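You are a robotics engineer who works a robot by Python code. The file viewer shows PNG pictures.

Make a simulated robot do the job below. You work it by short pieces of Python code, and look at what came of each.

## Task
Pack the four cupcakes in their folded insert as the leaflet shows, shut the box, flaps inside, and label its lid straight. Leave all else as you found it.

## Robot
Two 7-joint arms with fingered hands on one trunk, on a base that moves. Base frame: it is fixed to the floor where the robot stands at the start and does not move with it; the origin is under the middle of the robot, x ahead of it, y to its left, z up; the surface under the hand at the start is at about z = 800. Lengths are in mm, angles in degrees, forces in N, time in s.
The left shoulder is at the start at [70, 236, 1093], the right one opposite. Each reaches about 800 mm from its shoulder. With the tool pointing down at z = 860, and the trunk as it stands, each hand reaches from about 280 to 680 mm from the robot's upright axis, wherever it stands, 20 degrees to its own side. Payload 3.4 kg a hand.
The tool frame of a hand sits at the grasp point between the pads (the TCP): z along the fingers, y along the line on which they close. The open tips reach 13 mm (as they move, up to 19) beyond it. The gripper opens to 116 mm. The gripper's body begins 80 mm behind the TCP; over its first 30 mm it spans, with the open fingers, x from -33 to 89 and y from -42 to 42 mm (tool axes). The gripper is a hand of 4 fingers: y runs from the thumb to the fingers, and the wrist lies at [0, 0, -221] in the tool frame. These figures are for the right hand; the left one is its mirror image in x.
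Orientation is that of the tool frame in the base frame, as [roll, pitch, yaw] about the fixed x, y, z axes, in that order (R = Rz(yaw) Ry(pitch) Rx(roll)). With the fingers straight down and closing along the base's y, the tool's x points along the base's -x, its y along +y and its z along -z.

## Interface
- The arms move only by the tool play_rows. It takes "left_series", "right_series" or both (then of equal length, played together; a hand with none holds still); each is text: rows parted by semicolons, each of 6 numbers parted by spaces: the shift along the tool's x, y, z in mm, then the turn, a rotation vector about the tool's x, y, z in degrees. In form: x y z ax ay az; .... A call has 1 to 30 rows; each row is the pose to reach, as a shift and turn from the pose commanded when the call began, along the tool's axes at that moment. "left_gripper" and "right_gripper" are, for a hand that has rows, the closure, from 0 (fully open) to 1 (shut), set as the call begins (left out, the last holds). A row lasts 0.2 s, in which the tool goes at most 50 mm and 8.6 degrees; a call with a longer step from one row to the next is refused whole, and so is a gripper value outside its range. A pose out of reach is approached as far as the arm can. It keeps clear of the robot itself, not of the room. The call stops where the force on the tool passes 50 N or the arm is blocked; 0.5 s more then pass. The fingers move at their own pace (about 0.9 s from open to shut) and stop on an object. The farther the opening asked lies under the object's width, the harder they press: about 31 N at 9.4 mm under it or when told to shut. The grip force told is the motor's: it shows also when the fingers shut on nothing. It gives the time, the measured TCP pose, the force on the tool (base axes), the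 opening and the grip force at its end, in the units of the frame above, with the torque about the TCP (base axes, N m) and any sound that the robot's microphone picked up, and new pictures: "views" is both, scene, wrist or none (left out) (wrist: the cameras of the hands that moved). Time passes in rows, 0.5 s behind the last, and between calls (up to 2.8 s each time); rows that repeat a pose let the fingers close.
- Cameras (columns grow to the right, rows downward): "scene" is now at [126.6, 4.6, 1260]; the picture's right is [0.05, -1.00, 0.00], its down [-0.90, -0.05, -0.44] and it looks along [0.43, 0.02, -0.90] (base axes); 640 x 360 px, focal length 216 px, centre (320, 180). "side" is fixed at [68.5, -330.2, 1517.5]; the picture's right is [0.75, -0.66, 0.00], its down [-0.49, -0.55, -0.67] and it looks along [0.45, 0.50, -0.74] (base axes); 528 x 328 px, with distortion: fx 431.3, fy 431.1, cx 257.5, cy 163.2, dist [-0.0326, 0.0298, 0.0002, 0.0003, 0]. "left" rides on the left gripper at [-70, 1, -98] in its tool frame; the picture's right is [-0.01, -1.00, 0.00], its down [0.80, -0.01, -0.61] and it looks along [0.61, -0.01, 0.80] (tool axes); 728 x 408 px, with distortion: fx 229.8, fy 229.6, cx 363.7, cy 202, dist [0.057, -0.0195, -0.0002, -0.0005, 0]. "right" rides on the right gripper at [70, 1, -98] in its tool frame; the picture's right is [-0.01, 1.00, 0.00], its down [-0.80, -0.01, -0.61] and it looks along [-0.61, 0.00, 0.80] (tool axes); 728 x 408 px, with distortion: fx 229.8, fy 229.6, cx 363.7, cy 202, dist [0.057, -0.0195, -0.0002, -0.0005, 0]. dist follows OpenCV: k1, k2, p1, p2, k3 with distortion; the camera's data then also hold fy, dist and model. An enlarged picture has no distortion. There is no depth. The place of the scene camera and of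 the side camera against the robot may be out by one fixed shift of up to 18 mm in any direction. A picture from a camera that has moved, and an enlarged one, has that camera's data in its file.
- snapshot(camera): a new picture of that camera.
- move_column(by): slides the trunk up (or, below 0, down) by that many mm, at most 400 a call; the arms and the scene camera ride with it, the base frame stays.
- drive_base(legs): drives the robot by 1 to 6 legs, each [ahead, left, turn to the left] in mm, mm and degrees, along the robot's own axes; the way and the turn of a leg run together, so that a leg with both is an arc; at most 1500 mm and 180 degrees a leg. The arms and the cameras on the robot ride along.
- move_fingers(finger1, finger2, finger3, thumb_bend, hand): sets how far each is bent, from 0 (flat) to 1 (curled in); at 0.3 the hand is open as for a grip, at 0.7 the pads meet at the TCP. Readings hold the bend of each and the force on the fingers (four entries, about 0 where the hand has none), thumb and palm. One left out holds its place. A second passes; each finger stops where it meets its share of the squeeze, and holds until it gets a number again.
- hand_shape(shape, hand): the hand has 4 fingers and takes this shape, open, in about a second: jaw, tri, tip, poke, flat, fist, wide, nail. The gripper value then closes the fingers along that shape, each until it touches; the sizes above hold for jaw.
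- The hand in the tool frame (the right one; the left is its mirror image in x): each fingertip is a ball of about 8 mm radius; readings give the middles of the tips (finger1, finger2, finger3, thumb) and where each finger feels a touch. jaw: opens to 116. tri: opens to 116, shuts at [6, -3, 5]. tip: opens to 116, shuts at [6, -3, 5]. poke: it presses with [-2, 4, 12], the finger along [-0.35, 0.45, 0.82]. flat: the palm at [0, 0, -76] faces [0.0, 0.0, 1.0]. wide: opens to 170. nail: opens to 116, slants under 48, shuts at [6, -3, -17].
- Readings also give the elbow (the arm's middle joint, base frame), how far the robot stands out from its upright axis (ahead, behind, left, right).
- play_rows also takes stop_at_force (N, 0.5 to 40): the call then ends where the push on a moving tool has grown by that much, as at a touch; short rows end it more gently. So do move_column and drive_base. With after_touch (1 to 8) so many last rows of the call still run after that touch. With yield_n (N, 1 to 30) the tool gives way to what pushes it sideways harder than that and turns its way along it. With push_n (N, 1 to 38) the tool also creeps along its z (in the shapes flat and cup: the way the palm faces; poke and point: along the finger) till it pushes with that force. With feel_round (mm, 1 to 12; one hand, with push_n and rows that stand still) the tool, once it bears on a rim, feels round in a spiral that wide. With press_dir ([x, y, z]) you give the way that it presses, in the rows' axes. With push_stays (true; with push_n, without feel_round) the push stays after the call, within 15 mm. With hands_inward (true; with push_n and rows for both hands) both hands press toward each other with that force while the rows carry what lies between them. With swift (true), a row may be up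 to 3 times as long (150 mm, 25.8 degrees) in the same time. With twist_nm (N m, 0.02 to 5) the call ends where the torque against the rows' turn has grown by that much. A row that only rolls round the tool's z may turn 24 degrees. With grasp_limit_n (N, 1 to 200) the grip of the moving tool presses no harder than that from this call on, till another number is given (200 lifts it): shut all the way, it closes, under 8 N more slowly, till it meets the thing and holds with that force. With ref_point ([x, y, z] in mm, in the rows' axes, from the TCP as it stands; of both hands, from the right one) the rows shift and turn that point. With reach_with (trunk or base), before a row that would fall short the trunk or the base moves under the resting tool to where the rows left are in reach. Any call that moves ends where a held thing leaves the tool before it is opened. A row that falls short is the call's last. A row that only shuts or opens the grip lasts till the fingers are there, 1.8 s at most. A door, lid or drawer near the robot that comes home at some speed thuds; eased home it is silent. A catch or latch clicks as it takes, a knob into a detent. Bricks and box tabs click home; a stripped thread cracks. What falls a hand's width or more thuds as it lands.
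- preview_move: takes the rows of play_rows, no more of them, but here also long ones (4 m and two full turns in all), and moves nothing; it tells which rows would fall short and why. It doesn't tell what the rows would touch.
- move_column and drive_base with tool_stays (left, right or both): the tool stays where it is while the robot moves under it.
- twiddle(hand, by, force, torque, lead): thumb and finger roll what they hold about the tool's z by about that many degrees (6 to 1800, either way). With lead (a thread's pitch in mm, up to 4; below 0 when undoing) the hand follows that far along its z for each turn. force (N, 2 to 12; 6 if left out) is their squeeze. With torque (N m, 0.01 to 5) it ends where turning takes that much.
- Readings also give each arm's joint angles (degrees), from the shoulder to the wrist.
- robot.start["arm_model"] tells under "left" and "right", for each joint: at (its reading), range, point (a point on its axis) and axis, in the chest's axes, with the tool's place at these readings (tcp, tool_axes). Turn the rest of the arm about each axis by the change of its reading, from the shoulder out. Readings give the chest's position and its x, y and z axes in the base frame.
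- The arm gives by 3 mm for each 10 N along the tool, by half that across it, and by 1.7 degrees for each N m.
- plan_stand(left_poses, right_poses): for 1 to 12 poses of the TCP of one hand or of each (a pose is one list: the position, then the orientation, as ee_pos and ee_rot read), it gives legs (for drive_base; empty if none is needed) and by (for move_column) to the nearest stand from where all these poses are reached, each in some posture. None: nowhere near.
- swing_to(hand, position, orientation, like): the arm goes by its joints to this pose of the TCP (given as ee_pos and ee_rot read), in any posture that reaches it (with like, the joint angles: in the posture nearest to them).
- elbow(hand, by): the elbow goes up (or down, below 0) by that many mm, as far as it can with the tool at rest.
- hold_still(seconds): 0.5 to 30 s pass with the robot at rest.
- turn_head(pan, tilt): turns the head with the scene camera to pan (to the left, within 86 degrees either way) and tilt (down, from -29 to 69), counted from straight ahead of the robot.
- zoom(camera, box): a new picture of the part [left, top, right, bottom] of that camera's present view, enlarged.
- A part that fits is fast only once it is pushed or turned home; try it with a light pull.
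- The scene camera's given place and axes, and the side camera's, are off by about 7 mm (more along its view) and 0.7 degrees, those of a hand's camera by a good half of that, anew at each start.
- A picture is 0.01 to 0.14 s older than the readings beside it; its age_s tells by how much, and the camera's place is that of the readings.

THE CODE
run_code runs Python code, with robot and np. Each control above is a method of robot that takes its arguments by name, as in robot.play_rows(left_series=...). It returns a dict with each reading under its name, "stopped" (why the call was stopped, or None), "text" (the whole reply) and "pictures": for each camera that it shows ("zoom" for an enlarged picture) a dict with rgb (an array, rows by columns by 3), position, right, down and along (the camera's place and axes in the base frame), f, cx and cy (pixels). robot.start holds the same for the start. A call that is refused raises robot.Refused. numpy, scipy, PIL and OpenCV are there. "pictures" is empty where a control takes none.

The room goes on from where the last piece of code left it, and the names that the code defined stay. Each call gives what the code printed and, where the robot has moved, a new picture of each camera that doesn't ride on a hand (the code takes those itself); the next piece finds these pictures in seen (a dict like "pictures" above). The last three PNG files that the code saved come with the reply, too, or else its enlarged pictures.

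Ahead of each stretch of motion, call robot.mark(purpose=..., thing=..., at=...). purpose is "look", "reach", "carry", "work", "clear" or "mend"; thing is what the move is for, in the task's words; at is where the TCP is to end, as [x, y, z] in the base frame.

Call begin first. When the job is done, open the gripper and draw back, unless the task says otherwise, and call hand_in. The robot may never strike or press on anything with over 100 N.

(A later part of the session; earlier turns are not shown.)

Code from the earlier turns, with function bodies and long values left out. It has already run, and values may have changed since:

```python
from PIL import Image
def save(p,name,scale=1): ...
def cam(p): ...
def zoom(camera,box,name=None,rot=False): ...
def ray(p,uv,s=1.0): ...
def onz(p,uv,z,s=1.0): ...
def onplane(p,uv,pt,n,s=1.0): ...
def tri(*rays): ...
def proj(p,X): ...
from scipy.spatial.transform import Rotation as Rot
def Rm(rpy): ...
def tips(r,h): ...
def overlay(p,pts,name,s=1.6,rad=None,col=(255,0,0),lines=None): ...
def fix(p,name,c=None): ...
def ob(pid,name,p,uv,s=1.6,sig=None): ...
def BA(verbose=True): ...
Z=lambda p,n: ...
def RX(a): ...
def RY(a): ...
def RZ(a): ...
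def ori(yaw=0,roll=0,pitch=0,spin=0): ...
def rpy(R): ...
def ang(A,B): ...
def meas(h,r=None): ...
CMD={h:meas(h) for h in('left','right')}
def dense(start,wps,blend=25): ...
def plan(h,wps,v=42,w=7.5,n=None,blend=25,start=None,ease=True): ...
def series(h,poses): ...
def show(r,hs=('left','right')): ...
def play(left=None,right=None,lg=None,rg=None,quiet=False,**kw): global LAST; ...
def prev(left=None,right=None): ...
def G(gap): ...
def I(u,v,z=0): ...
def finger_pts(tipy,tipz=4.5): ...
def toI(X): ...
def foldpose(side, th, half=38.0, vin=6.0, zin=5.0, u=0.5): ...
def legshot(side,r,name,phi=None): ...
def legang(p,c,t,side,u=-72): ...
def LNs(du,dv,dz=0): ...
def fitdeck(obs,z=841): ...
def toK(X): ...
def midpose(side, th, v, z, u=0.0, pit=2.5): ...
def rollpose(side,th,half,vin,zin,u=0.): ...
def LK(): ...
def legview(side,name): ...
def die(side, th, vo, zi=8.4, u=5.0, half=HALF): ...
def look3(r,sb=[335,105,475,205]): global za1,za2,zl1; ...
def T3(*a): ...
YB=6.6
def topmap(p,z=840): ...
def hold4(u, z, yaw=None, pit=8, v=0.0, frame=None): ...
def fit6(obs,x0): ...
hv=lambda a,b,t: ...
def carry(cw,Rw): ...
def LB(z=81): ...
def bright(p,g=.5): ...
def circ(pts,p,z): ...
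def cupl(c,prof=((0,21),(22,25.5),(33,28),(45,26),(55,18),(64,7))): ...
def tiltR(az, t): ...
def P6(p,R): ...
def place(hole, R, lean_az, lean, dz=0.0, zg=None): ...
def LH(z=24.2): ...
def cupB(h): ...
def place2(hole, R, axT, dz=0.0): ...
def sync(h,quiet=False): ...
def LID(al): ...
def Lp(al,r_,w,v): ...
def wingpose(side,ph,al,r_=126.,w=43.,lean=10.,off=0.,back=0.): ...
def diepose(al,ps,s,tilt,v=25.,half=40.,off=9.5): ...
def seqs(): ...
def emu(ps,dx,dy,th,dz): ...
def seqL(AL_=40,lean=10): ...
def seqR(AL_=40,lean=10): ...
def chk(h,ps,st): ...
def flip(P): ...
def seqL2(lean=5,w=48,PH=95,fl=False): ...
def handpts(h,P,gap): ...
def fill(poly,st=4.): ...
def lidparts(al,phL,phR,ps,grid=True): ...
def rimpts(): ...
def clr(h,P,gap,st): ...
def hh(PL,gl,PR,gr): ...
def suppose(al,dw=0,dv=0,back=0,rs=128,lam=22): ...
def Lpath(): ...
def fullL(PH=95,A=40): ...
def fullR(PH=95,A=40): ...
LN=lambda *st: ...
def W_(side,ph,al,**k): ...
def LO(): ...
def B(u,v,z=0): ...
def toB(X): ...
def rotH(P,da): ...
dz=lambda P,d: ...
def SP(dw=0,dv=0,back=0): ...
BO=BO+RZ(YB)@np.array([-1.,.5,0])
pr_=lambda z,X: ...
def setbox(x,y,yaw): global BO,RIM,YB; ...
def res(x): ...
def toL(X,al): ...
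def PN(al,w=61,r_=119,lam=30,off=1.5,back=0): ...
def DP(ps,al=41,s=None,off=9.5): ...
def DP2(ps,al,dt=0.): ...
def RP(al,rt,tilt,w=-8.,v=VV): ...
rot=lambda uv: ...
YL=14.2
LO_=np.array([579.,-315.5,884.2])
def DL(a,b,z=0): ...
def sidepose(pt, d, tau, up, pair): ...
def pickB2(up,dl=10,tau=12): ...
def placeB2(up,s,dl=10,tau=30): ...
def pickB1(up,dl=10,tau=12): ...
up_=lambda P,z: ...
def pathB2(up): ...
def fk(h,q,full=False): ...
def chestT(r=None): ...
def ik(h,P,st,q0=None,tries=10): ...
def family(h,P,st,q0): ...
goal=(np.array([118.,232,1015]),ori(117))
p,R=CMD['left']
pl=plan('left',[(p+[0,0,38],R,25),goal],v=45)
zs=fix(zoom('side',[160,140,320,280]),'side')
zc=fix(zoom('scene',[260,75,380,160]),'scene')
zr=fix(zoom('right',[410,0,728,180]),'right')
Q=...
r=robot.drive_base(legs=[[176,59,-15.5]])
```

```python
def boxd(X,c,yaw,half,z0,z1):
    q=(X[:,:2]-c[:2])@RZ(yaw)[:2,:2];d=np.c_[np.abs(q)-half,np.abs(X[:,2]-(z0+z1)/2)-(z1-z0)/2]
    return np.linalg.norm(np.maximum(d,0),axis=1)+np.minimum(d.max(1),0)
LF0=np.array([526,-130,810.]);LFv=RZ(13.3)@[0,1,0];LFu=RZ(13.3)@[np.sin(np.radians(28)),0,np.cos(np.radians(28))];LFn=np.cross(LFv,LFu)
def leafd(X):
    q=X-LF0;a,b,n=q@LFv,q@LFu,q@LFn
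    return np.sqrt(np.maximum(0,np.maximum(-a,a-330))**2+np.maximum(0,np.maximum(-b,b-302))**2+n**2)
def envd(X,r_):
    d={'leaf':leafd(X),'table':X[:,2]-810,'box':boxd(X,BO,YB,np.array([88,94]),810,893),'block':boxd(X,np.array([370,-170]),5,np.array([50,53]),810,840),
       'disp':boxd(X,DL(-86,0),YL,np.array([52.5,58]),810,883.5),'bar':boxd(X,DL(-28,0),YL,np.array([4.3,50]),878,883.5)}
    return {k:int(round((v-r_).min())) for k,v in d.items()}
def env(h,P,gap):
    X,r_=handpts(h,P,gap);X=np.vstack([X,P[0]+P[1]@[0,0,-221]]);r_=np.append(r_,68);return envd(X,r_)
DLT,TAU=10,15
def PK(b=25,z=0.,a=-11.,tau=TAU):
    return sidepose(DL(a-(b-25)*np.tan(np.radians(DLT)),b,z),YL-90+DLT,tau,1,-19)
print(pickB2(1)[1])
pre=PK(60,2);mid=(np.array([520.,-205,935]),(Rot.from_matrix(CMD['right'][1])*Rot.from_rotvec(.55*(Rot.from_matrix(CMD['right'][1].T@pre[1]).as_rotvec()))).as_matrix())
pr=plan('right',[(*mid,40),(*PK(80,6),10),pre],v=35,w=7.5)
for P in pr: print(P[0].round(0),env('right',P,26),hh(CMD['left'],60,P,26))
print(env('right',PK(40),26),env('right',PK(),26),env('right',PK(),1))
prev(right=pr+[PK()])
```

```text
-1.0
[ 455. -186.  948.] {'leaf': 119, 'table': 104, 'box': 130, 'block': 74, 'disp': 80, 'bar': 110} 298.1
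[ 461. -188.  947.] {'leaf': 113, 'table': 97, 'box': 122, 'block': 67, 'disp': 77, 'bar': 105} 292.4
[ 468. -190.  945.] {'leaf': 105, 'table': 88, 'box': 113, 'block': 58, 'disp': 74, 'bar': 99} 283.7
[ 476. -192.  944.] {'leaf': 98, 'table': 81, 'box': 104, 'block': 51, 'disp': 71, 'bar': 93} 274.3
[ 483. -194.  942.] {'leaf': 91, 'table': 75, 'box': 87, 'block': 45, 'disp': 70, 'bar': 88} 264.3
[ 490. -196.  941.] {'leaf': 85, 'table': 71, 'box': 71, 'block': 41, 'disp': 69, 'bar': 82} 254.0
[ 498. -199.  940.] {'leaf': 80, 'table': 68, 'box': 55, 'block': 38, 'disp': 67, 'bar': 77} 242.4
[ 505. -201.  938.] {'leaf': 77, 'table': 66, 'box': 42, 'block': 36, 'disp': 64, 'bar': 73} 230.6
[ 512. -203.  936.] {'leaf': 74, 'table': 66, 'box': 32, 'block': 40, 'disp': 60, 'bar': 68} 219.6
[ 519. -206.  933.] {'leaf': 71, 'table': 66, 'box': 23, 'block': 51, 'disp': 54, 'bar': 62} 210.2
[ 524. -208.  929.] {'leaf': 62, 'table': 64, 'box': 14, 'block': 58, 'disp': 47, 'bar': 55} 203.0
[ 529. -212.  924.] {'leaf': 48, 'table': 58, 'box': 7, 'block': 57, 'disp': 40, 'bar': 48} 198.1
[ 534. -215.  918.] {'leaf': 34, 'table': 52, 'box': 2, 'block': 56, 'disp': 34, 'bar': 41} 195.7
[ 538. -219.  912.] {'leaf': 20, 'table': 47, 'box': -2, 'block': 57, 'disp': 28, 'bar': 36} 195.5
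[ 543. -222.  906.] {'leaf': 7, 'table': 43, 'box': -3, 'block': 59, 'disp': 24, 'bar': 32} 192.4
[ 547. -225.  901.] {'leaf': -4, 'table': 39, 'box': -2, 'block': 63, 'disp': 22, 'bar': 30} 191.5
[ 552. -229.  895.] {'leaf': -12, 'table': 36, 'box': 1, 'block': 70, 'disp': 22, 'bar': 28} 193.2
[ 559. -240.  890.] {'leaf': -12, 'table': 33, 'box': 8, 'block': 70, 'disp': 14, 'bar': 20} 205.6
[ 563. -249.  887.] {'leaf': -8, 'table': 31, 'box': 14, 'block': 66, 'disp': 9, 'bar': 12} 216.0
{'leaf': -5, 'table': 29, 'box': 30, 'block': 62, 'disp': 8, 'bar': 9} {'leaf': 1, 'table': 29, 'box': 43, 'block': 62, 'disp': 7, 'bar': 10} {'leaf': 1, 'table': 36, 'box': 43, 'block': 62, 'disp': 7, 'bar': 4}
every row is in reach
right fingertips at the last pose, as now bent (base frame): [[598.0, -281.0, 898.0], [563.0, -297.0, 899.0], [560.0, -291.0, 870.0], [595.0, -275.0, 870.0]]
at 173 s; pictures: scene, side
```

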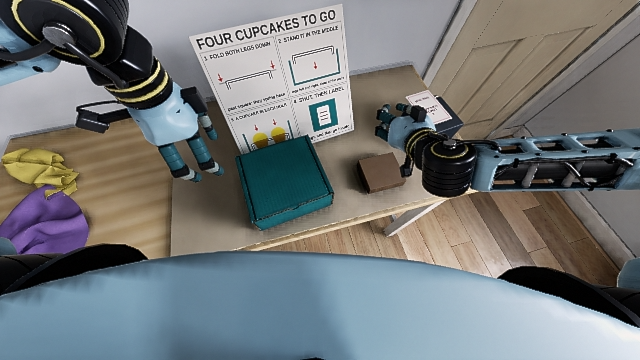

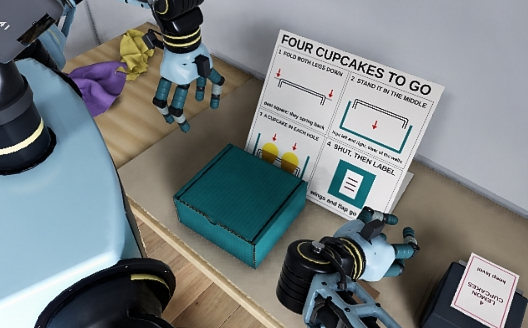

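```python
zs=fix(zoom('side',[330,60,490,260]),'side');zc=fix(zoom('scene',[280,0,480,150]),'scene')
E=[LF0,LF0+LFu*302,LF0+LFu*302+LFv*330]
overlay(zs,None,'a.png',lines=[E,[LF0,LF0+LFv*330]]);overlay(zc,None,'b.png',lines=[E,[LF0,LF0+LFv*330]])
def PK(b=25,z=0.,a=-11.,tau=15,dl=10,up=1):
    return sidepose(DL(a-(b-25)*np.tan(np.radians(dl)),b,z),YL-90+dl,tau,up,-19*up)
for up in(1,-1):
  for dl,tau in((10,15),(15,15),(15,22),(20,18)):
    for b in(50,25):
        P=PK(b,0,-10,tau,dl,up);X,r_=handpts('right',P,26 if b>30 else 1);d=leafd(X)-r_;i=d.argmin()
        print(up,dl,tau,b,env('right',P,26 if b>30 else 1),((X[i]-P[0])@P[1]).round(0),np.sort(d)[:6].round(0))
```

```text
1 10 15 50 {'leaf': -4, 'table': 29, 'box': 21, 'block': 63, 'disp': 9, 'bar': 9} [  60.  -10. -140.] [-4.  1.  4.  6.  7.  8.]
1 10 15 25 {'leaf': 1, 'table': 36, 'box': 43, 'block': 62, 'disp': 8, 'bar': 5} [  60.  -10. -140.] [ 1.  8.  9. 18. 26. 26.]
1 15 15 50 {'leaf': -5, 'table': 29, 'box': 24, 'block': 52, 'disp': 6, 'bar': 8} [  78.  -10. -110.] [-5. -0.  2.  7. 10. 11.]
1 15 15 25 {'leaf': 6, 'table': 36, 'box': 45, 'block': 51, 'disp': 5, 'bar': 4} [  60.  -10. -140.] [ 6. 15. 20. 20. 22. 24.]
1 15 22 50 {'leaf': -2, 'table': 36, 'box': 46, 'block': 74, 'disp': 6, 'bar': 8} [  78.  -10. -110.] [-2.  7.  8. 11. 17. 18.]
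1 15 22 25 {'leaf': 14, 'table': 42, 'box': 66, 'block': 76, 'disp': 5, 'bar': 2} [  60.  -10. -140.] [14. 22. 24. 26. 28. 29.]
1 20 18 50 {'leaf': 0, 'table': 32, 'box': 36, 'block': 53, 'disp': 3, 'bar': 7} [  78.  -10. -110.] [-0.  8.  9. 14. 17. 23.]
1 20 18 25 {'leaf': 15, 'table': 38, 'box': 57, 'block': 54, 'disp': 1, 'bar': 2} [  78.  -10. -110.] [15. 20. 23. 24. 28. 29.]
-1 10 15 50 {'leaf': 11, 'table': 29, 'box': 21, 'block': 58, 'disp': 9, 'bar': 9} [ -42.   10. -125.] [11. 13. 15. 20. 21. 21.]
-1 10 15 25 {'leaf': 16, 'table': 36, 'box': 43, 'block': 62, 'disp': 8, 'bar': 5} [ -42.   10. -135.] [18. 24. 26. 28. 28. 32.]
-1 15 15 50 {'leaf': 22, 'table': 29, 'box': 24, 'block': 52, 'disp': 6, 'bar': 8} [ -42.   10. -110.] [22. 23. 26. 31. 31. 32.]
-1 15 15 25 {'leaf': 25, 'table': 36, 'box': 45, 'block': 51, 'disp': 5, 'bar': 4} [ -42.   10. -135.] [25. 29. 35. 37. 38. 38.]
-1 15 22 50 {'leaf': 29, 'table': 36, 'box': 46, 'block': 68, 'disp': 6, 'bar': 8} [ -42.   10. -110.] [29. 30. 33. 37. 38. 39.]
-1 15 22 25 {'leaf': 33, 'table': 42, 'box': 66, 'block': 72, 'disp': 5, 'bar': 2} [ -42.   10. -135.] [33. 36. 42. 43. 45. 46.]
-1 20 18 50 {'leaf': 35, 'table': 32, 'box': 36, 'block': 53, 'disp': 3, 'bar': 7} [ -42.   10. -110.] [35. 39. 43. 44. 44. 45.]
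-1 20 18 25 {'leaf': 38, 'table': 38, 'box': 57, 'block': 54, 'disp': 1, 'bar': 2} [ -42.   10. -135.] [38. 39. 43. 47. 48. 50.]
at 173 s; pictures: a.png, b.png
```

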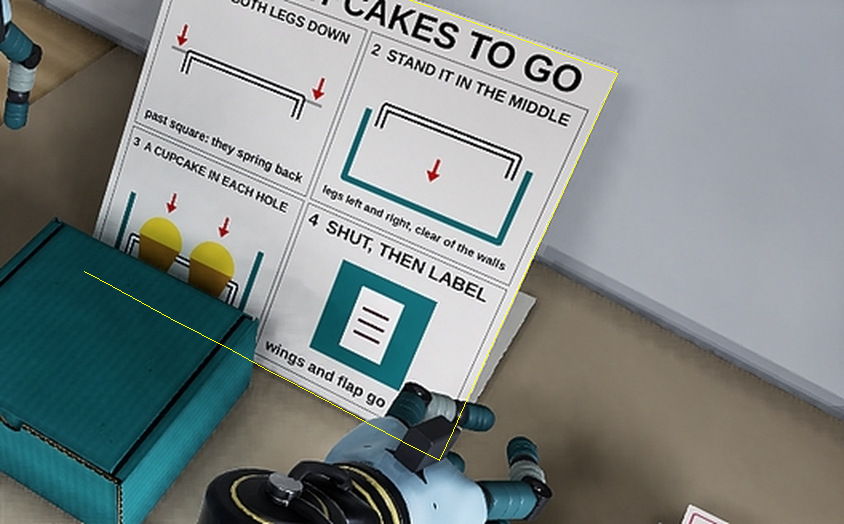

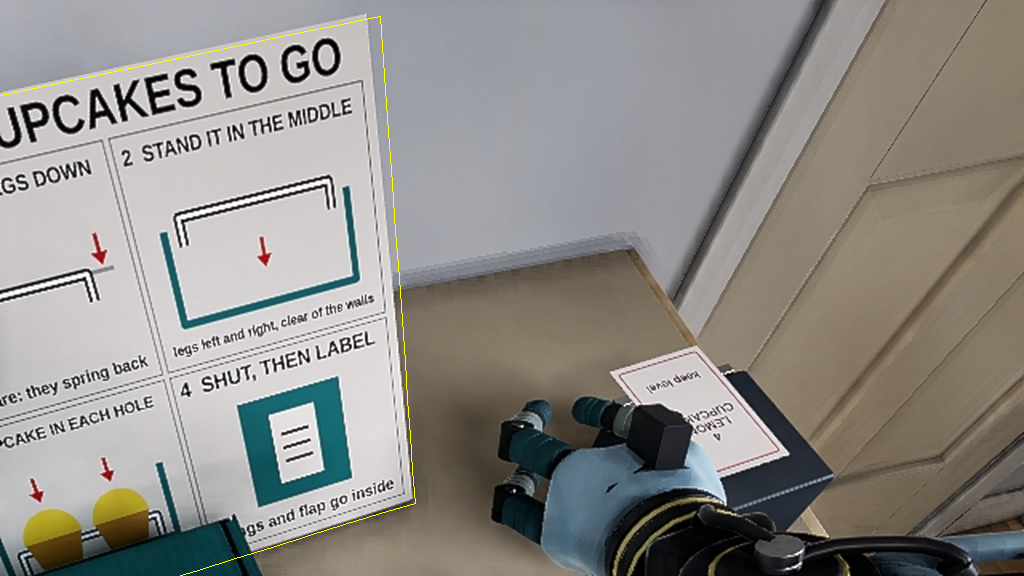

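```python
def PK(b=25,z=0.,a=-10.5,tau=18,dl=13,up=-1):
    return sidepose(DL(a-(b-25)*np.tan(np.radians(dl)),b,z),YL-90+dl,tau,up,-19*up)
pre=PK(53,0)
R0=CMD['right'][1];sl=lambda f:(Rot.from_matrix(R0)*Rot.from_rotvec(f*(Rot.from_matrix(R0.T@pre[1]).as_rotvec()))).as_matrix()
mid=(np.array([512.,-215,950]),sl(.55))
pr=plan('right',[(*mid,40),(*PK(64,20),10),pre],v=35,w=7.8)
for P in pr: print(P[0].round(0),env('right',P,24),hh(CMD['left'],60,P,24))
print(env('right',PK(),24),env('right',PK(),1))
prev(right=pr+[PK()])
```

```text
[ 456. -187.  949.] {'leaf': 121, 'table': 111, 'box': 133, 'block': 81, 'disp': 83, 'bar': 110} 295.9
[ 464. -191.  949.] {'leaf': 114, 'table': 110, 'box': 137, 'block': 86, 'disp': 79, 'bar': 104} 285.6
[ 473. -195.  949.] {'leaf': 107, 'table': 108, 'box': 142, 'block': 90, 'disp': 75, 'bar': 96} 270.0
[ 482. -200.  949.] {'leaf': 100, 'table': 107, 'box': 145, 'block': 92, 'disp': 71, 'bar': 90} 253.9
[ 491. -205.  950.] {'leaf': 95, 'table': 107, 'box': 142, 'block': 92, 'disp': 69, 'bar': 84} 238.7
[ 501. -209.  949.] {'leaf': 89, 'table': 106, 'box': 137, 'block': 92, 'disp': 67, 'bar': 79} 225.2
[ 510. -214.  947.] {'leaf': 81, 'table': 103, 'box': 129, 'block': 92, 'disp': 64, 'bar': 73} 214.6
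[ 519. -220.  942.] {'leaf': 70, 'table': 98, 'box': 117, 'block': 90, 'disp': 56, 'bar': 64} 207.7
[ 528. -225.  935.] {'leaf': 60, 'table': 89, 'box': 101, 'block': 88, 'disp': 44, 'bar': 52} 205.5
[ 537. -231.  926.] {'leaf': 54, 'table': 78, 'box': 83, 'block': 86, 'disp': 32, 'bar': 39} 207.5
[ 546. -237.  918.] {'leaf': 52, 'table': 67, 'box': 63, 'block': 86, 'disp': 20, 'bar': 28} 209.2
[ 555. -243.  909.] {'leaf': 37, 'table': 57, 'box': 44, 'block': 81, 'disp': 12, 'bar': 17} 208.7
[ 562. -251.  894.] {'leaf': 23, 'table': 41, 'box': 32, 'block': 69, 'disp': 7, 'bar': 7} 218.3
[ 564. -255.  886.] {'leaf': 21, 'table': 32, 'box': 29, 'block': 61, 'disp': 7, 'bar': 9} 224.5
{'leaf': 26, 'table': 32, 'box': 52, 'block': 65, 'disp': 6, 'bar': 9} {'leaf': 26, 'table': 38, 'box': 52, 'block': 65, 'disp': 6, 'bar': 3}
every row is in reach
right fingertips at the last pose, as now bent (base frame): [[560.0, -289.0, 871.0], [594.0, -272.0, 870.0], [598.0, -281.0, 899.0], [565.0, -298.0, 899.0]]
at 173 s; pictures: scene, side
```

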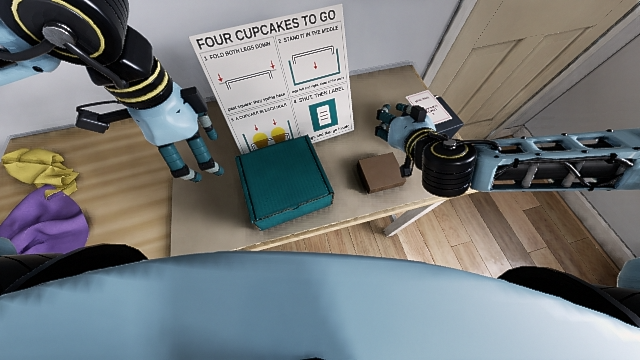

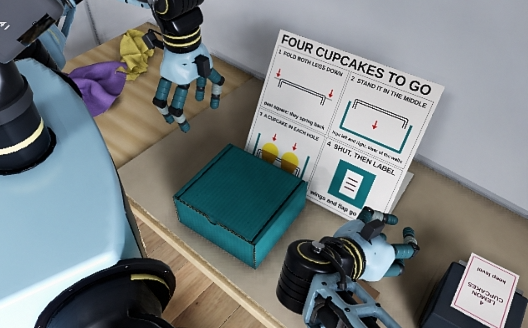

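```python
pre=PK(60,12,a=-6)
pr=plan('right',[(*mid,40),pre],v=35,w=7.8)
robot.mark(purpose='reach',thing='label',at=list(map(float,PK()[0])))
r=play(right=pr,rg=G(24),views='wrist')
if r['stopped']: sync('right')
def toD(X): return (np.atleast_2d(X)-LO_)@RZ(YL)
print(toD(tips(r,'right')).round(1))
LL=[[DL(0,38),DL(0,-38),DL(-112.5,-38),DL(-112.5,38),DL(0,38)],[DL(-23.7,50,-.7),DL(-23.7,-50,-.7)],[DL(-33.5,58,-74),DL(-33.5,58,-1),DL(-33.5,-58,-1)]]
overlay(fix(r['pictures']['right'],'right'),tips(r,'right'),'a.png',lines=LL)
zs=fix(zoom('side',[408,200,528,328]),'side');overlay(zs,tips(r,'right'),'b.png',lines=LL,rad=8)
zc=fix(zoom('scene',[380,65,480,140]),'scene');overlay(zc,tips(r,'right'),'c.png',lines=LL,rad=8)
```

```text
t 177.3 stopped: None
  right pos [565.7, -248.7, 898.1] rot [-107.9, 0.2, -152.9] F [0.7, 0.1, -0.5] gap 23.5 grip 0.1 ff [0.0, 0.1, 0.0, 0.0, 0.0, 0.0] | err [ 0.3 -0.8  0.4] 0.2
    q [93.4, 4.3, -131.9, 78.1, 47.6, -99.5, -42.6] elbow [312.3, -246.4, 1157.2]
  extra: ["right joints allow a turn about the tool's z of: [270.0, -130.0]"]
[[-16.1  64.4  -6.5]
 [ 21.5  73.3  -5.7]
 [ 24.4  61.5  31.2]
 [-12.6  53.2  31.6]]
at 177 s; pictures: scene, side, a.png, b.png, c.png
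```

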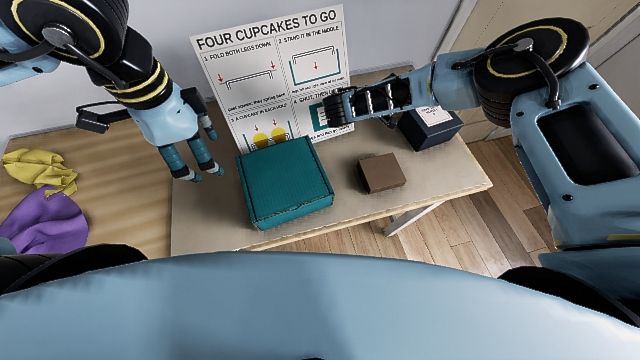

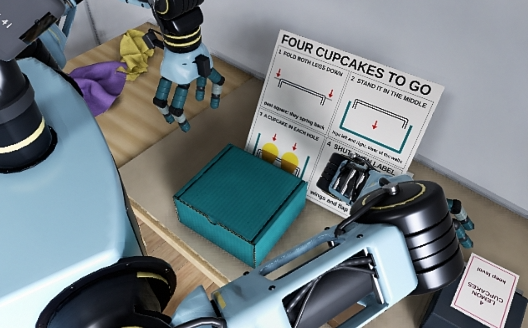

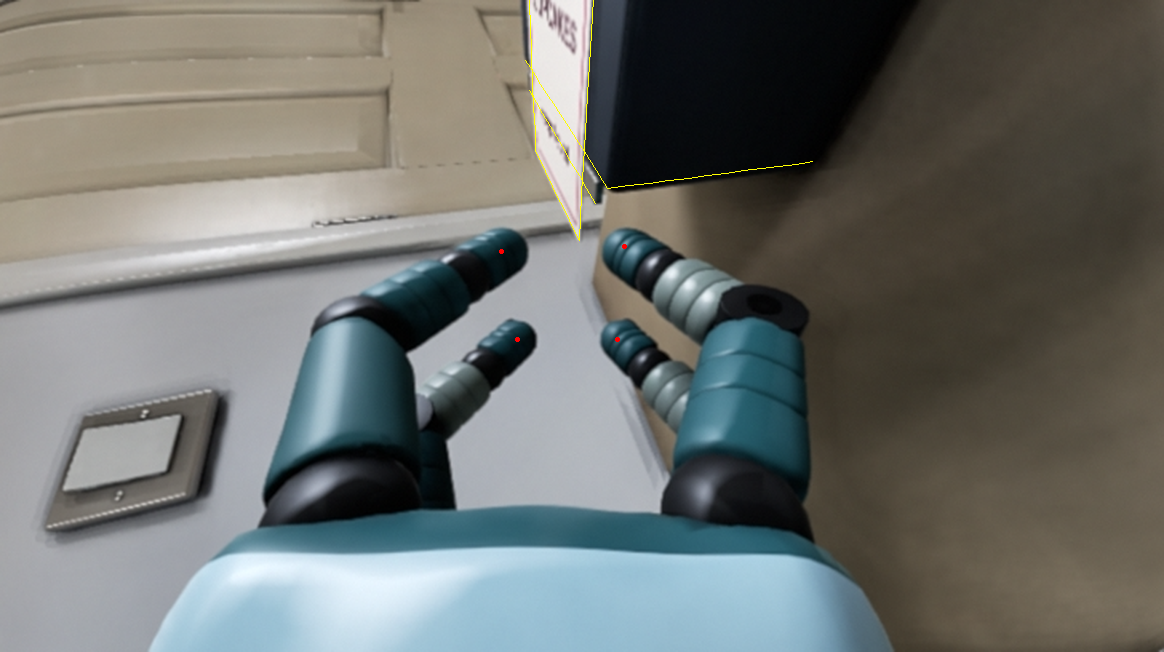

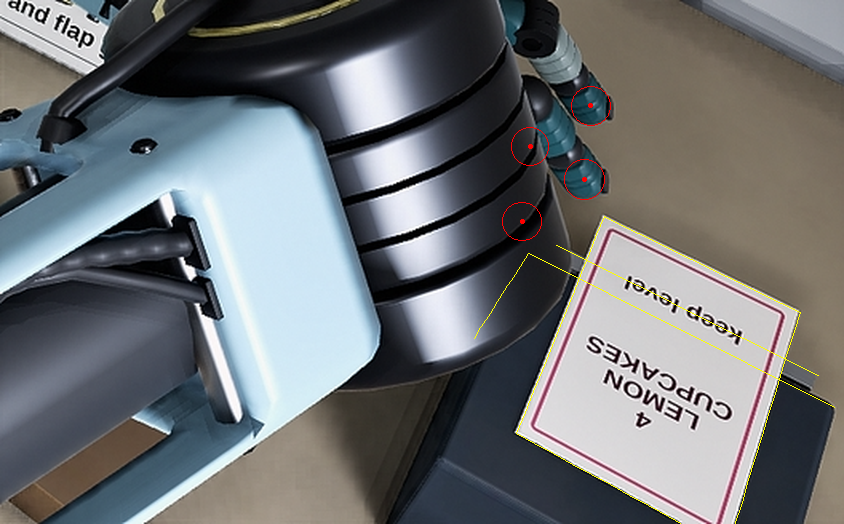

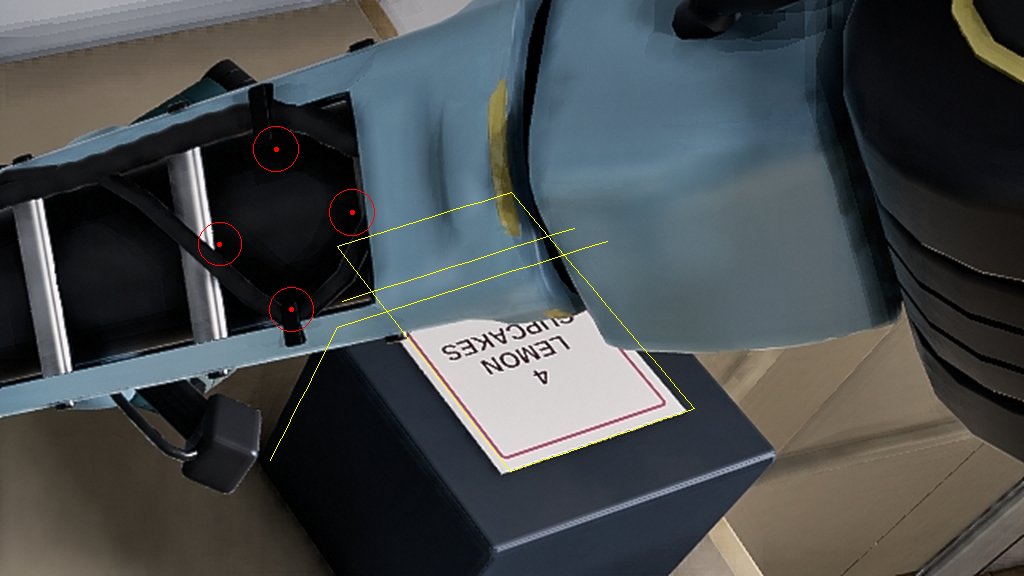

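```python
GP=PK(24,-.3,a=-9.5)
pr=plan('right',[(*PK(50,1,a=-8.5),8),GP],v=14);print(len(pr))
r=play(right=pr,views='wrist')
print(toD(tips(r,'right')).round(1))
overlay(fix(r['pictures']['right'],'right'),tips(r,'right'),'a.png',lines=LL)
if not r['stopped']:
    r=play(right=[GP]*3,rg=1,grasp_limit_n=6,views='wrist')
    print(toD(tips(r,'right')).round(1))
    z=fix(zoom('right',[240,0,480,240]),'right');overlay(z,tips(r,'right'),'b.png',lines=LL)
    zs=fix(zoom('side',[408,200,528,328]),'side');overlay(zs,tips(r,'right'),'c.png',lines=LL,rad=8)
```

```text
4
t 178.6 stopped: None
  right pos [577.8, -282.3, 883.9] rot [-108.0, 0.2, -152.9] F [-0.1, -0.5, -0.4] gap 23.5 grip 0.1 ff [0.0, 0.0, 0.1, 0.1, 0.0, 0.0] | err [-1.1 -0.7 -1.5] 0.2
    q [90.7, 8.4, -131.3, 75.2, 42.7, -96.0, -45.0] elbow [308.7, -267.9, 1144.7]
  extra: ["right joints allow a turn about the tool's z of: [270.0, -130.0]"]
[[-12.7  28.9 -20.7]
 [ 25.   37.8 -19.9]
 [ 27.9  25.9  17. ]
 [ -9.1  17.6  17.4]]
t 180.3 stopped: None
  right pos [578.3, -282.2, 884.4] rot [-107.8, 0.1, -152.9] F [-0.1, -1.3, 3.4] gap 0.0 grip 6.2 ff [4.4, 0.0, 0.0, 0.0, 7.4, 0.1] | err [-0.6 -0.6 -1. ] 0.2
    q [90.8, 8.4, -131.4, 75.1, 42.7, -96.0, -45.1] elbow [309.7, -263.7, 1145.3]
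  extra: ['left_mean force: [-0.2, -0.19, -0.05]', 'right_mean force: [0.14, -0.2, 1.17]', 'right_touch: [[17.0, 0.8, 1.7], -, -, [19.2, 0.0, 6.6]]', "right joints allow a turn about the tool's z of: [270.0, -130.0]"]
[[-10.3  25.7  -7.3]
 [ 26.4  35.   -6.5]
 [ 27.6  30.5   5.3]
 [ -9.6  21.6   5.3]]
at 180 s; pictures: scene, side, a.png, b.png, c.png
```

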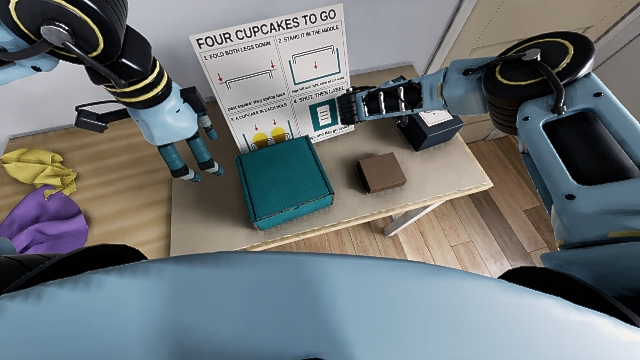

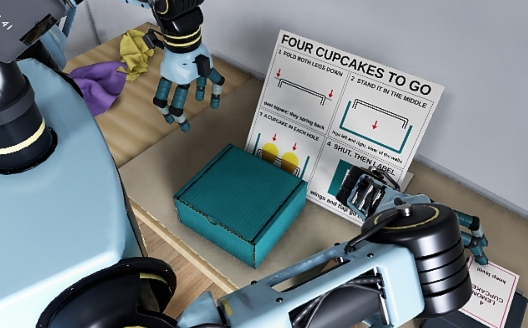

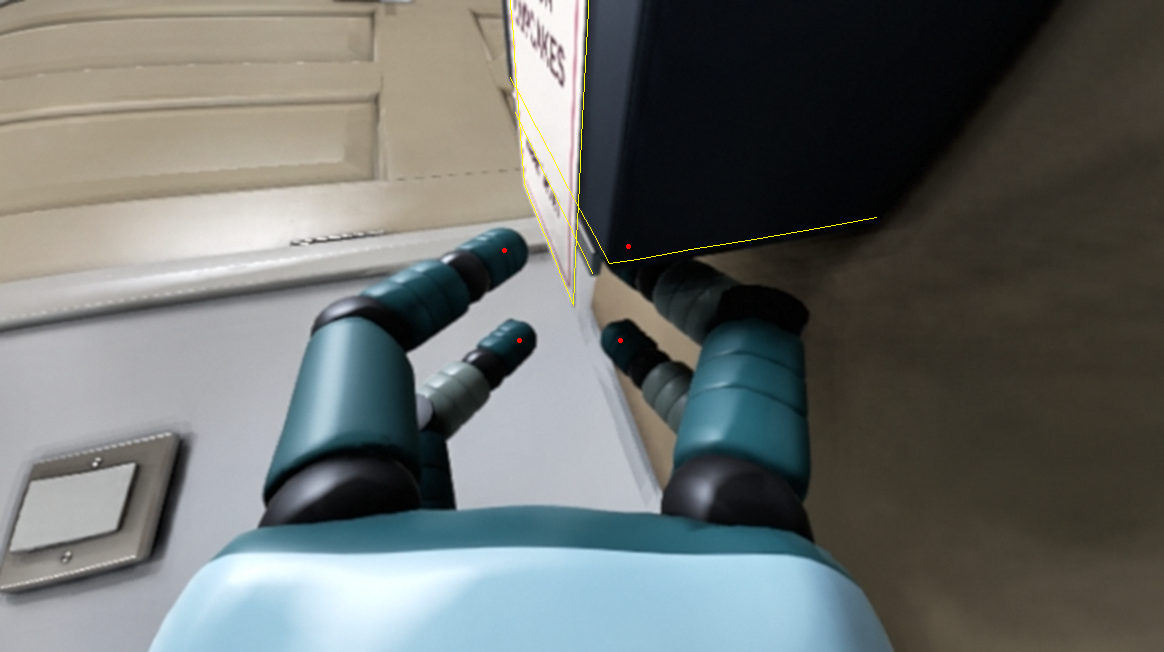

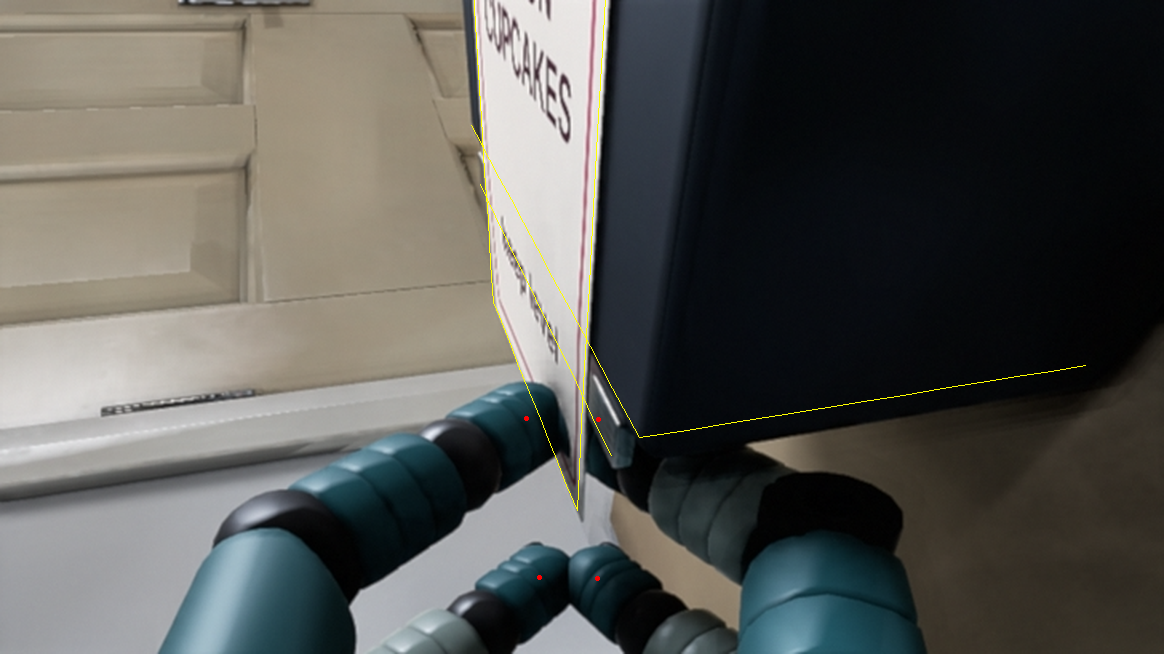

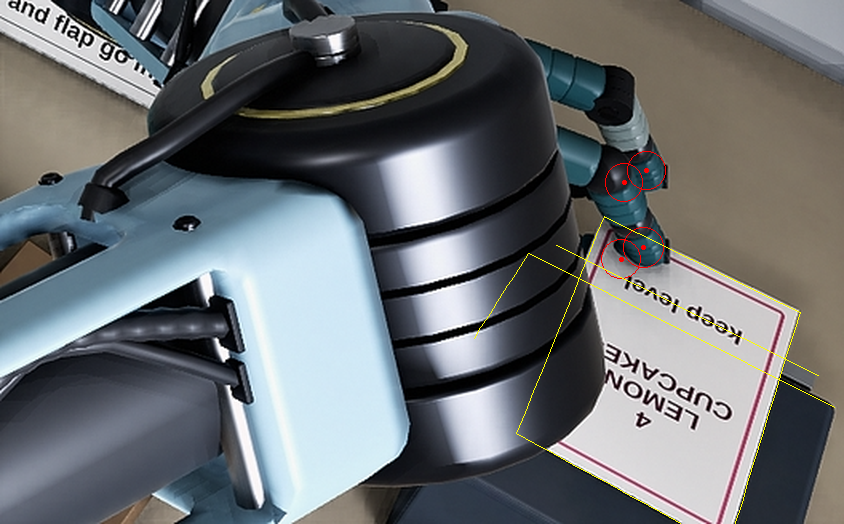

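```python
mv=lambda P,a,b,z:(P[0]+RZ(YL)@np.array([a,b,z]),P[1])
robot.mark(purpose='work',thing='label',at=list(map(float,mv(GP,5,0,30)[0])))
pr=[mv(GP,a,0,z) for a,z in((.5,3),(1.5,7),(2.5,12),(3.5,17),(4,21))]
r=play(right=pr,stop_at_force=12,views='wrist')
if r['stopped']: sync('right')
print(toD(tips(r,'right')).round(1),r['right_moment'])
overlay(fix(r['pictures']['right'],'right'),tips(r,'right'),'a.png',lines=LL)
zs=fix(zoom('side',[408,200,528,328]),'side');overlay(zs,tips(r,'right'),'b.png',lines=LL,rad=8)
zc=fix(zoom('scene',[380,65,480,140]),'scene');overlay(zc,tips(r,'right'),'c.png',lines=LL,rad=8)
```

```text
t 181.8 stopped: None
  right pos [581.5, -281.6, 906.9] rot [-108.0, 0.2, -152.9] F [-0.5, -0.1, 0.0] gap 0.0 grip 6.3 ff [5.7, 0.0, 0.0, 0.1, 5.7, 0.0] | err [-1.2 -1.   0.5] 0.2
    q [93.5, 9.4, -130.0, 77.3, 43.4, -97.0, -46.7] elbow [307.0, -268.6, 1157.1]
  extra: ['right_touch: [[19.2, 1.3, 3.5], -, -, [18.4, 0.1, 3.6]]', "right joints allow a turn about the tool's z of: [270.0, -130.0]"]
[[-7.1 25.5 15.2]
 [29.7 34.8 16. ]
 [30.9 30.3 27.8]
 [-6.6 21.3 26.6]] [0.01, -0.02, 0.01]
at 182 s; pictures: scene, side, a.png, b.png, c.png
```

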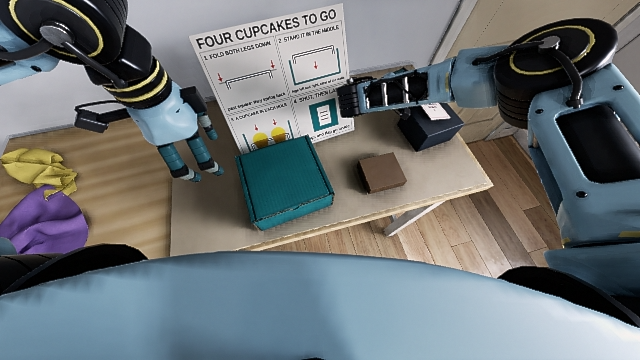

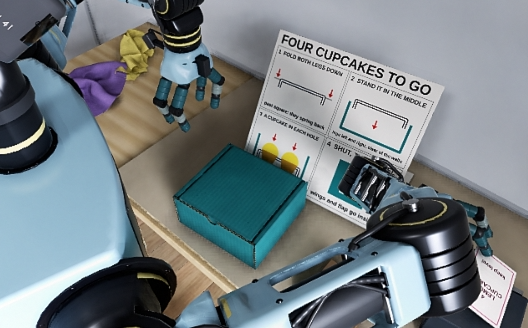

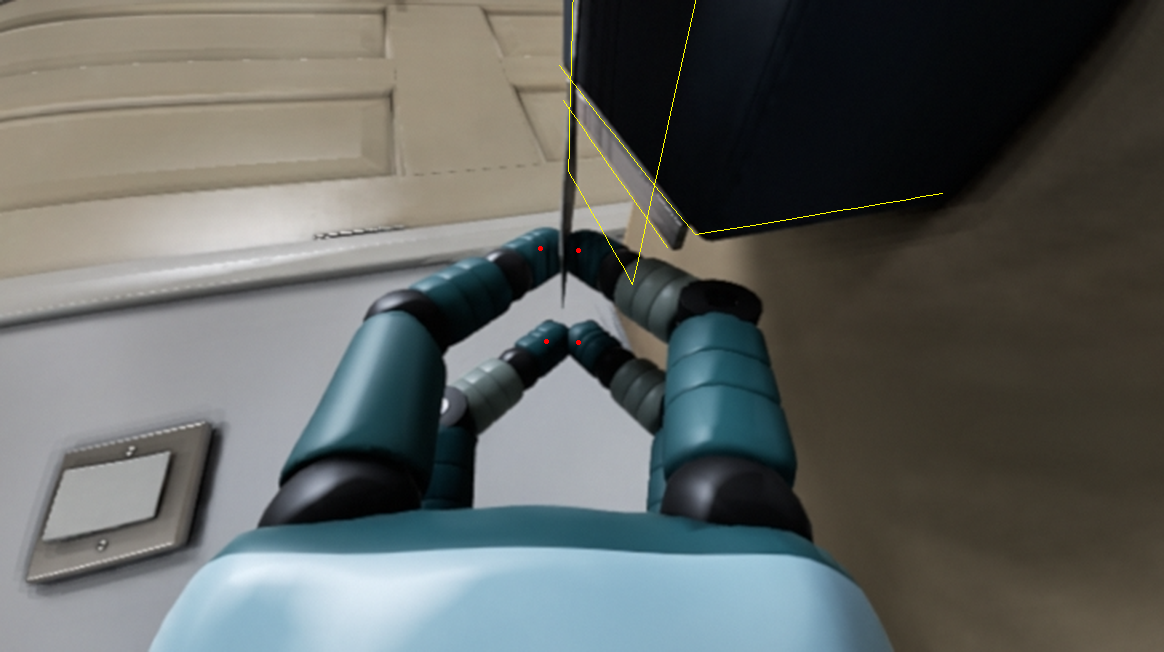

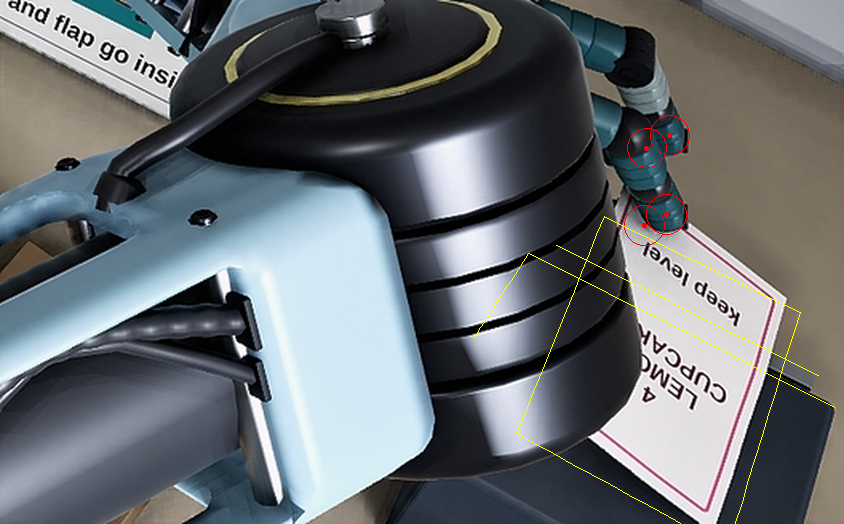

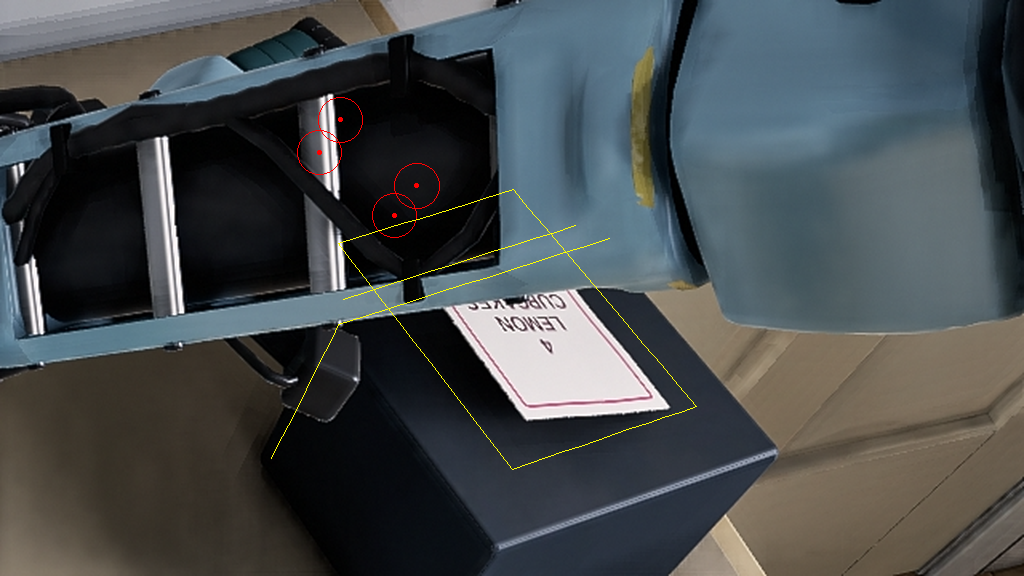

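```python
LLEN,LW=112.3,76.
HL=dict(px=-46.3,py=-24.,dl=12.4)
def handInLabel():
    P=sidepose(np.array([HL['px'],HL['py'],0.]),90+HL['dl'],0,-1,19);return P
def labelPts(P,grid=False):
    p,R=handInLabel();Rl=P[1]@R.T;o=P[0]-Rl@p
    if grid: q=np.array([(x,y,0) for x in np.linspace(-1,1,9)*LLEN/2 for y in np.linspace(-1,1,7)*LW/2])
    else: q=np.array([(-1,-1,0),(-1,1,0),(1,1,0),(1,-1,0),(-1,-1,0)])*[LLEN/2,LW/2,0]
    return o+q@Rl.T
UC,VC,ZL=1.4,-.3,82.6
def lay(th,lift=0.,extra=0.,du=0,dv=0,dyaw=0):
    # label hinged on its far long edge by th; the hand turned by 'extra' more about the pinch
    p,R=handInLabel();e=np.array([0,LW/2,0]);pin=np.array([HL['px'],HL['py'],0.])
    pw=e+RX(-th)@(pin-e);Rh=RX(-th-extra)@R;ph=pw+RX(-th-extra)@(p-pin)
    Q=RZ(YB+dyaw);return (B(UC+du,VC+dv,ZL+lift)+Q@ph,Q@Rh)
for th,ex in((30,0),(33,0),(36,0),(24,12),(22,14),(22,18)):
    P=lay(th,0,ex);X,r_=handpts('right',P,0);print(th,ex,round((boxd(X,BO,YB,np.array([88,94]),810,892.6)-r_).min(),1),env('right',P,0))
def CP(pt,d,tau): return sidepose(np.array(pt,float),d,tau,-1,19)
wp=[(*CP((570,-280,962),-60,22),25),(*CP((505,-205,990),-5,34),50),(*CP((420,-85,990),55,36),50),(*lay(35,42),20),lay(35,14)]
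pr=plan('right',wp,v=40,w=7.8)
for P in pr: print(P[0].round(0),env('right',P,0),envd(labelPts(P,True),0),hh(CMD['left'],60,P,0))
prev(right=pr[:30])
zs=fix(zoom('side',[408,200,528,328]),'side');overlay(zs,None,'b.png',lines=[labelPts(meas('right'))])
```

```text
30 0 5.7 {'leaf': 124, 'table': 88, 'box': 5, 'block': 118, 'disp': 160, 'bar': 185}
33 0 11.2 {'leaf': 128, 'table': 94, 'box': 11, 'block': 126, 'disp': 174, 'bar': 199}
36 0 16.7 {'leaf': 131, 'table': 99, 'box': 16, 'block': 132, 'disp': 189, 'bar': 212}
24 12 5.5 {'leaf': 126, 'table': 88, 'box': 5, 'block': 120, 'disp': 176, 'bar': 201}
22 14 3.5 {'leaf': 125, 'table': 86, 'box': 3, 'block': 118, 'disp': 174, 'bar': 199}
22 18 7.3 {'leaf': 128, 'table': 90, 'box': 7, 'block': 121, 'disp': 190, 'bar': 213}
[ 583. -277.  922.] {'leaf': 37, 'table': 75, 'box': 76, 'block': 102, 'disp': 17, 'bar': 15} {'leaf': 157, 'table': 90, 'box': 304, 'block': 134, 'disp': 19, 'bar': 18} 246.7
[ 583. -268.  953.] {'leaf': 52, 'table': 108, 'box': 104, 'block': 135, 'disp': 44, 'bar': 46} {'leaf': 154, 'table': 118, 'box': 302, 'block': 156, 'disp': 48, 'bar': 47} 237.5
[ 573. -255.  968.] {'leaf': 72, 'table': 125, 'box': 122, 'block': 138, 'disp': 62, 'bar': 64} {'leaf': 147, 'table': 131, 'box': 291, 'block': 169, 'disp': 62, 'bar': 61} 224.6
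[ 562. -244.  972.] {'leaf': 85, 'table': 130, 'box': 131, 'block': 132, 'disp': 69, 'bar': 72} {'leaf': 141, 'table': 133, 'box': 280, 'block': 172, 'disp': 65, 'bar': 64} 222.8
[ 550. -233.  976.] {'leaf': 90, 'table': 135, 'box': 141, 'block': 129, 'disp': 77, 'bar': 79} {'leaf': 137, 'table': 136, 'box': 269, 'block': 173, 'disp': 68, 'bar': 67} 225.4
[ 539. -222.  980.] {'leaf': 96, 'table': 141, 'box': 153, 'block': 127, 'disp': 84, 'bar': 87} {'leaf': 134, 'table': 138, 'box': 259, 'block': 173, 'disp': 71, 'bar': 69} 232.9
[ 528. -211.  984.] {'leaf': 96, 'table': 146, 'box': 165, 'block': 127, 'disp': 92, 'bar': 95} {'leaf': 131, 'table': 140, 'box': 249, 'block': 172, 'disp': 73, 'bar': 71} 244.3
[ 516. -199.  987.] {'leaf': 97, 'table': 151, 'box': 178, 'block': 128, 'disp': 101, 'bar': 105} {'leaf': 122, 'table': 142, 'box': 238, 'block': 170, 'disp': 75, 'bar': 74} 257.8
[ 504. -187.  990.] {'leaf': 102, 'table': 155, 'box': 174, 'block': 129, 'disp': 110, 'bar': 116} {'leaf': 108, 'table': 143, 'box': 227, 'block': 168, 'disp': 77, 'bar': 77} 271.9
[ 492. -174.  992.] {'leaf': 108, 'table': 158, 'box': 166, 'block': 129, 'disp': 121, 'bar': 128} {'leaf': 93, 'table': 144, 'box': 215, 'block': 165, 'disp': 80, 'bar': 80} 275.6
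[ 479. -161.  993.] {'leaf': 117, 'table': 159, 'box': 158, 'block': 129, 'disp': 130, 'bar': 140} {'leaf': 81, 'table': 145, 'box': 202, 'block': 160, 'disp': 82, 'bar': 83} 275.3
[ 466. -147.  993.] {'leaf': 127, 'table': 159, 'box': 150, 'block': 129, 'disp': 137, 'bar': 154} {'leaf': 76, 'table': 144, 'box': 183, 'block': 155, 'disp': 85, 'bar': 86} 273.5
[ 453. -133.  993.] {'leaf': 132, 'table': 160, 'box': 139, 'block': 130, 'disp': 145, 'bar': 168} {'leaf': 79, 'table': 144, 'box': 160, 'block': 149, 'disp': 90, 'bar': 92} 271.4
[ 440. -119.  993.] {'leaf': 138, 'table': 160, 'box': 127, 'block': 130, 'disp': 154, 'bar': 183} {'leaf': 84, 'table': 144, 'box': 137, 'block': 142, 'disp': 102, 'bar': 104} 261.5
[ 427. -105.  993.] {'leaf': 145, 'table': 160, 'box': 116, 'block': 130, 'disp': 164, 'bar': 196} {'leaf': 83, 'table': 144, 'box': 115, 'block': 136, 'disp': 119, 'bar': 123} 247.6
[414. -90. 993.] {'leaf': 151, 'table': 160, 'box': 106, 'block': 130, 'disp': 172, 'bar': 203} {'leaf': 74, 'table': 143, 'box': 94, 'block': 134, 'disp': 141, 'bar': 146} 233.7
[402. -75. 992.] {'leaf': 158, 'table': 159, 'box': 96, 'block': 129, 'disp': 178, 'bar': 206} {'leaf': 67, 'table': 142, 'box': 75, 'block': 136, 'disp': 165, 'bar': 171} 220.3
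[389. -60. 990.] {'leaf': 163, 'table': 158, 'box': 88, 'block': 128, 'disp': 185, 'bar': 209} {'leaf': 66, 'table': 140, 'box': 61, 'block': 141, 'disp': 187, 'bar': 193} 207.4
[376. -44. 988.] {'leaf': 169, 'table': 156, 'box': 81, 'block': 127, 'disp': 194, 'bar': 215} {'leaf': 66, 'table': 137, 'box': 54, 'block': 149, 'disp': 208, 'bar': 215} 190.7
[364. -27. 986.] {'leaf': 174, 'table': 153, 'box': 77, 'block': 128, 'disp': 199, 'bar': 223} {'leaf': 68, 'table': 135, 'box': 52, 'block': 158, 'disp': 231, 'bar': 239} 174.6
[351. -11. 984.] {'leaf': 174, 'table': 150, 'box': 71, 'block': 131, 'disp': 197, 'bar': 235} {'leaf': 72, 'table': 132, 'box': 49, 'block': 169, 'disp': 258, 'bar': 265} 159.5
[338.   5. 981.] {'leaf': 166, 'table': 147, 'box': 67, 'block': 137, 'disp': 197, 'bar': 235} {'leaf': 79, 'table': 130, 'box': 47, 'block': 181, 'disp': 287, 'bar': 294} 145.6
[326.  22. 979.] {'leaf': 159, 'table': 144, 'box': 61, 'block': 145, 'disp': 201, 'bar': 232} {'leaf': 88, 'table': 128, 'box': 45, 'block': 196, 'disp': 317, 'bar': 325} 127.5
[313.  38. 976.] {'leaf': 152, 'table': 141, 'box': 58, 'block': 153, 'disp': 208, 'bar': 233} {'leaf': 98, 'table': 125, 'box': 42, 'block': 209, 'disp': 349, 'bar': 357} 108.7
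[306.  47. 959.] {'leaf': 142, 'table': 123, 'box': 40, 'block': 147, 'disp': 202, 'bar': 225} {'leaf': 98, 'table': 109, 'box': 26, 'block': 206, 'disp': 363, 'bar': 371} 102.1
[306.  47. 947.] {'leaf': 137, 'table': 111, 'box': 28, 'block': 139, 'disp': 194, 'bar': 217} {'leaf': 92, 'table': 97, 'box': 14, 'block': 199, 'disp': 360, 'bar': 369} 104.1
right hand would fall short: row 18, 19, 20, 21, 22, 23, 24, 25, 26 (row 18: joint 7 at its end (1 is at the shoulder); short by 20.0 mm and 7.0 degrees; another posture of the arm reaches the last pose; with reach_with the robot looks for a place from which the rows are in reach)
right fingertips at the last pose, as now bent (base frame): [[323.0, 54.0, 938.0], [288.0, 38.0, 943.0], [287.0, 45.0, 952.0], [321.0, 61.0, 947.0]]
at 182 s; pictures: scene, side, b.png
```

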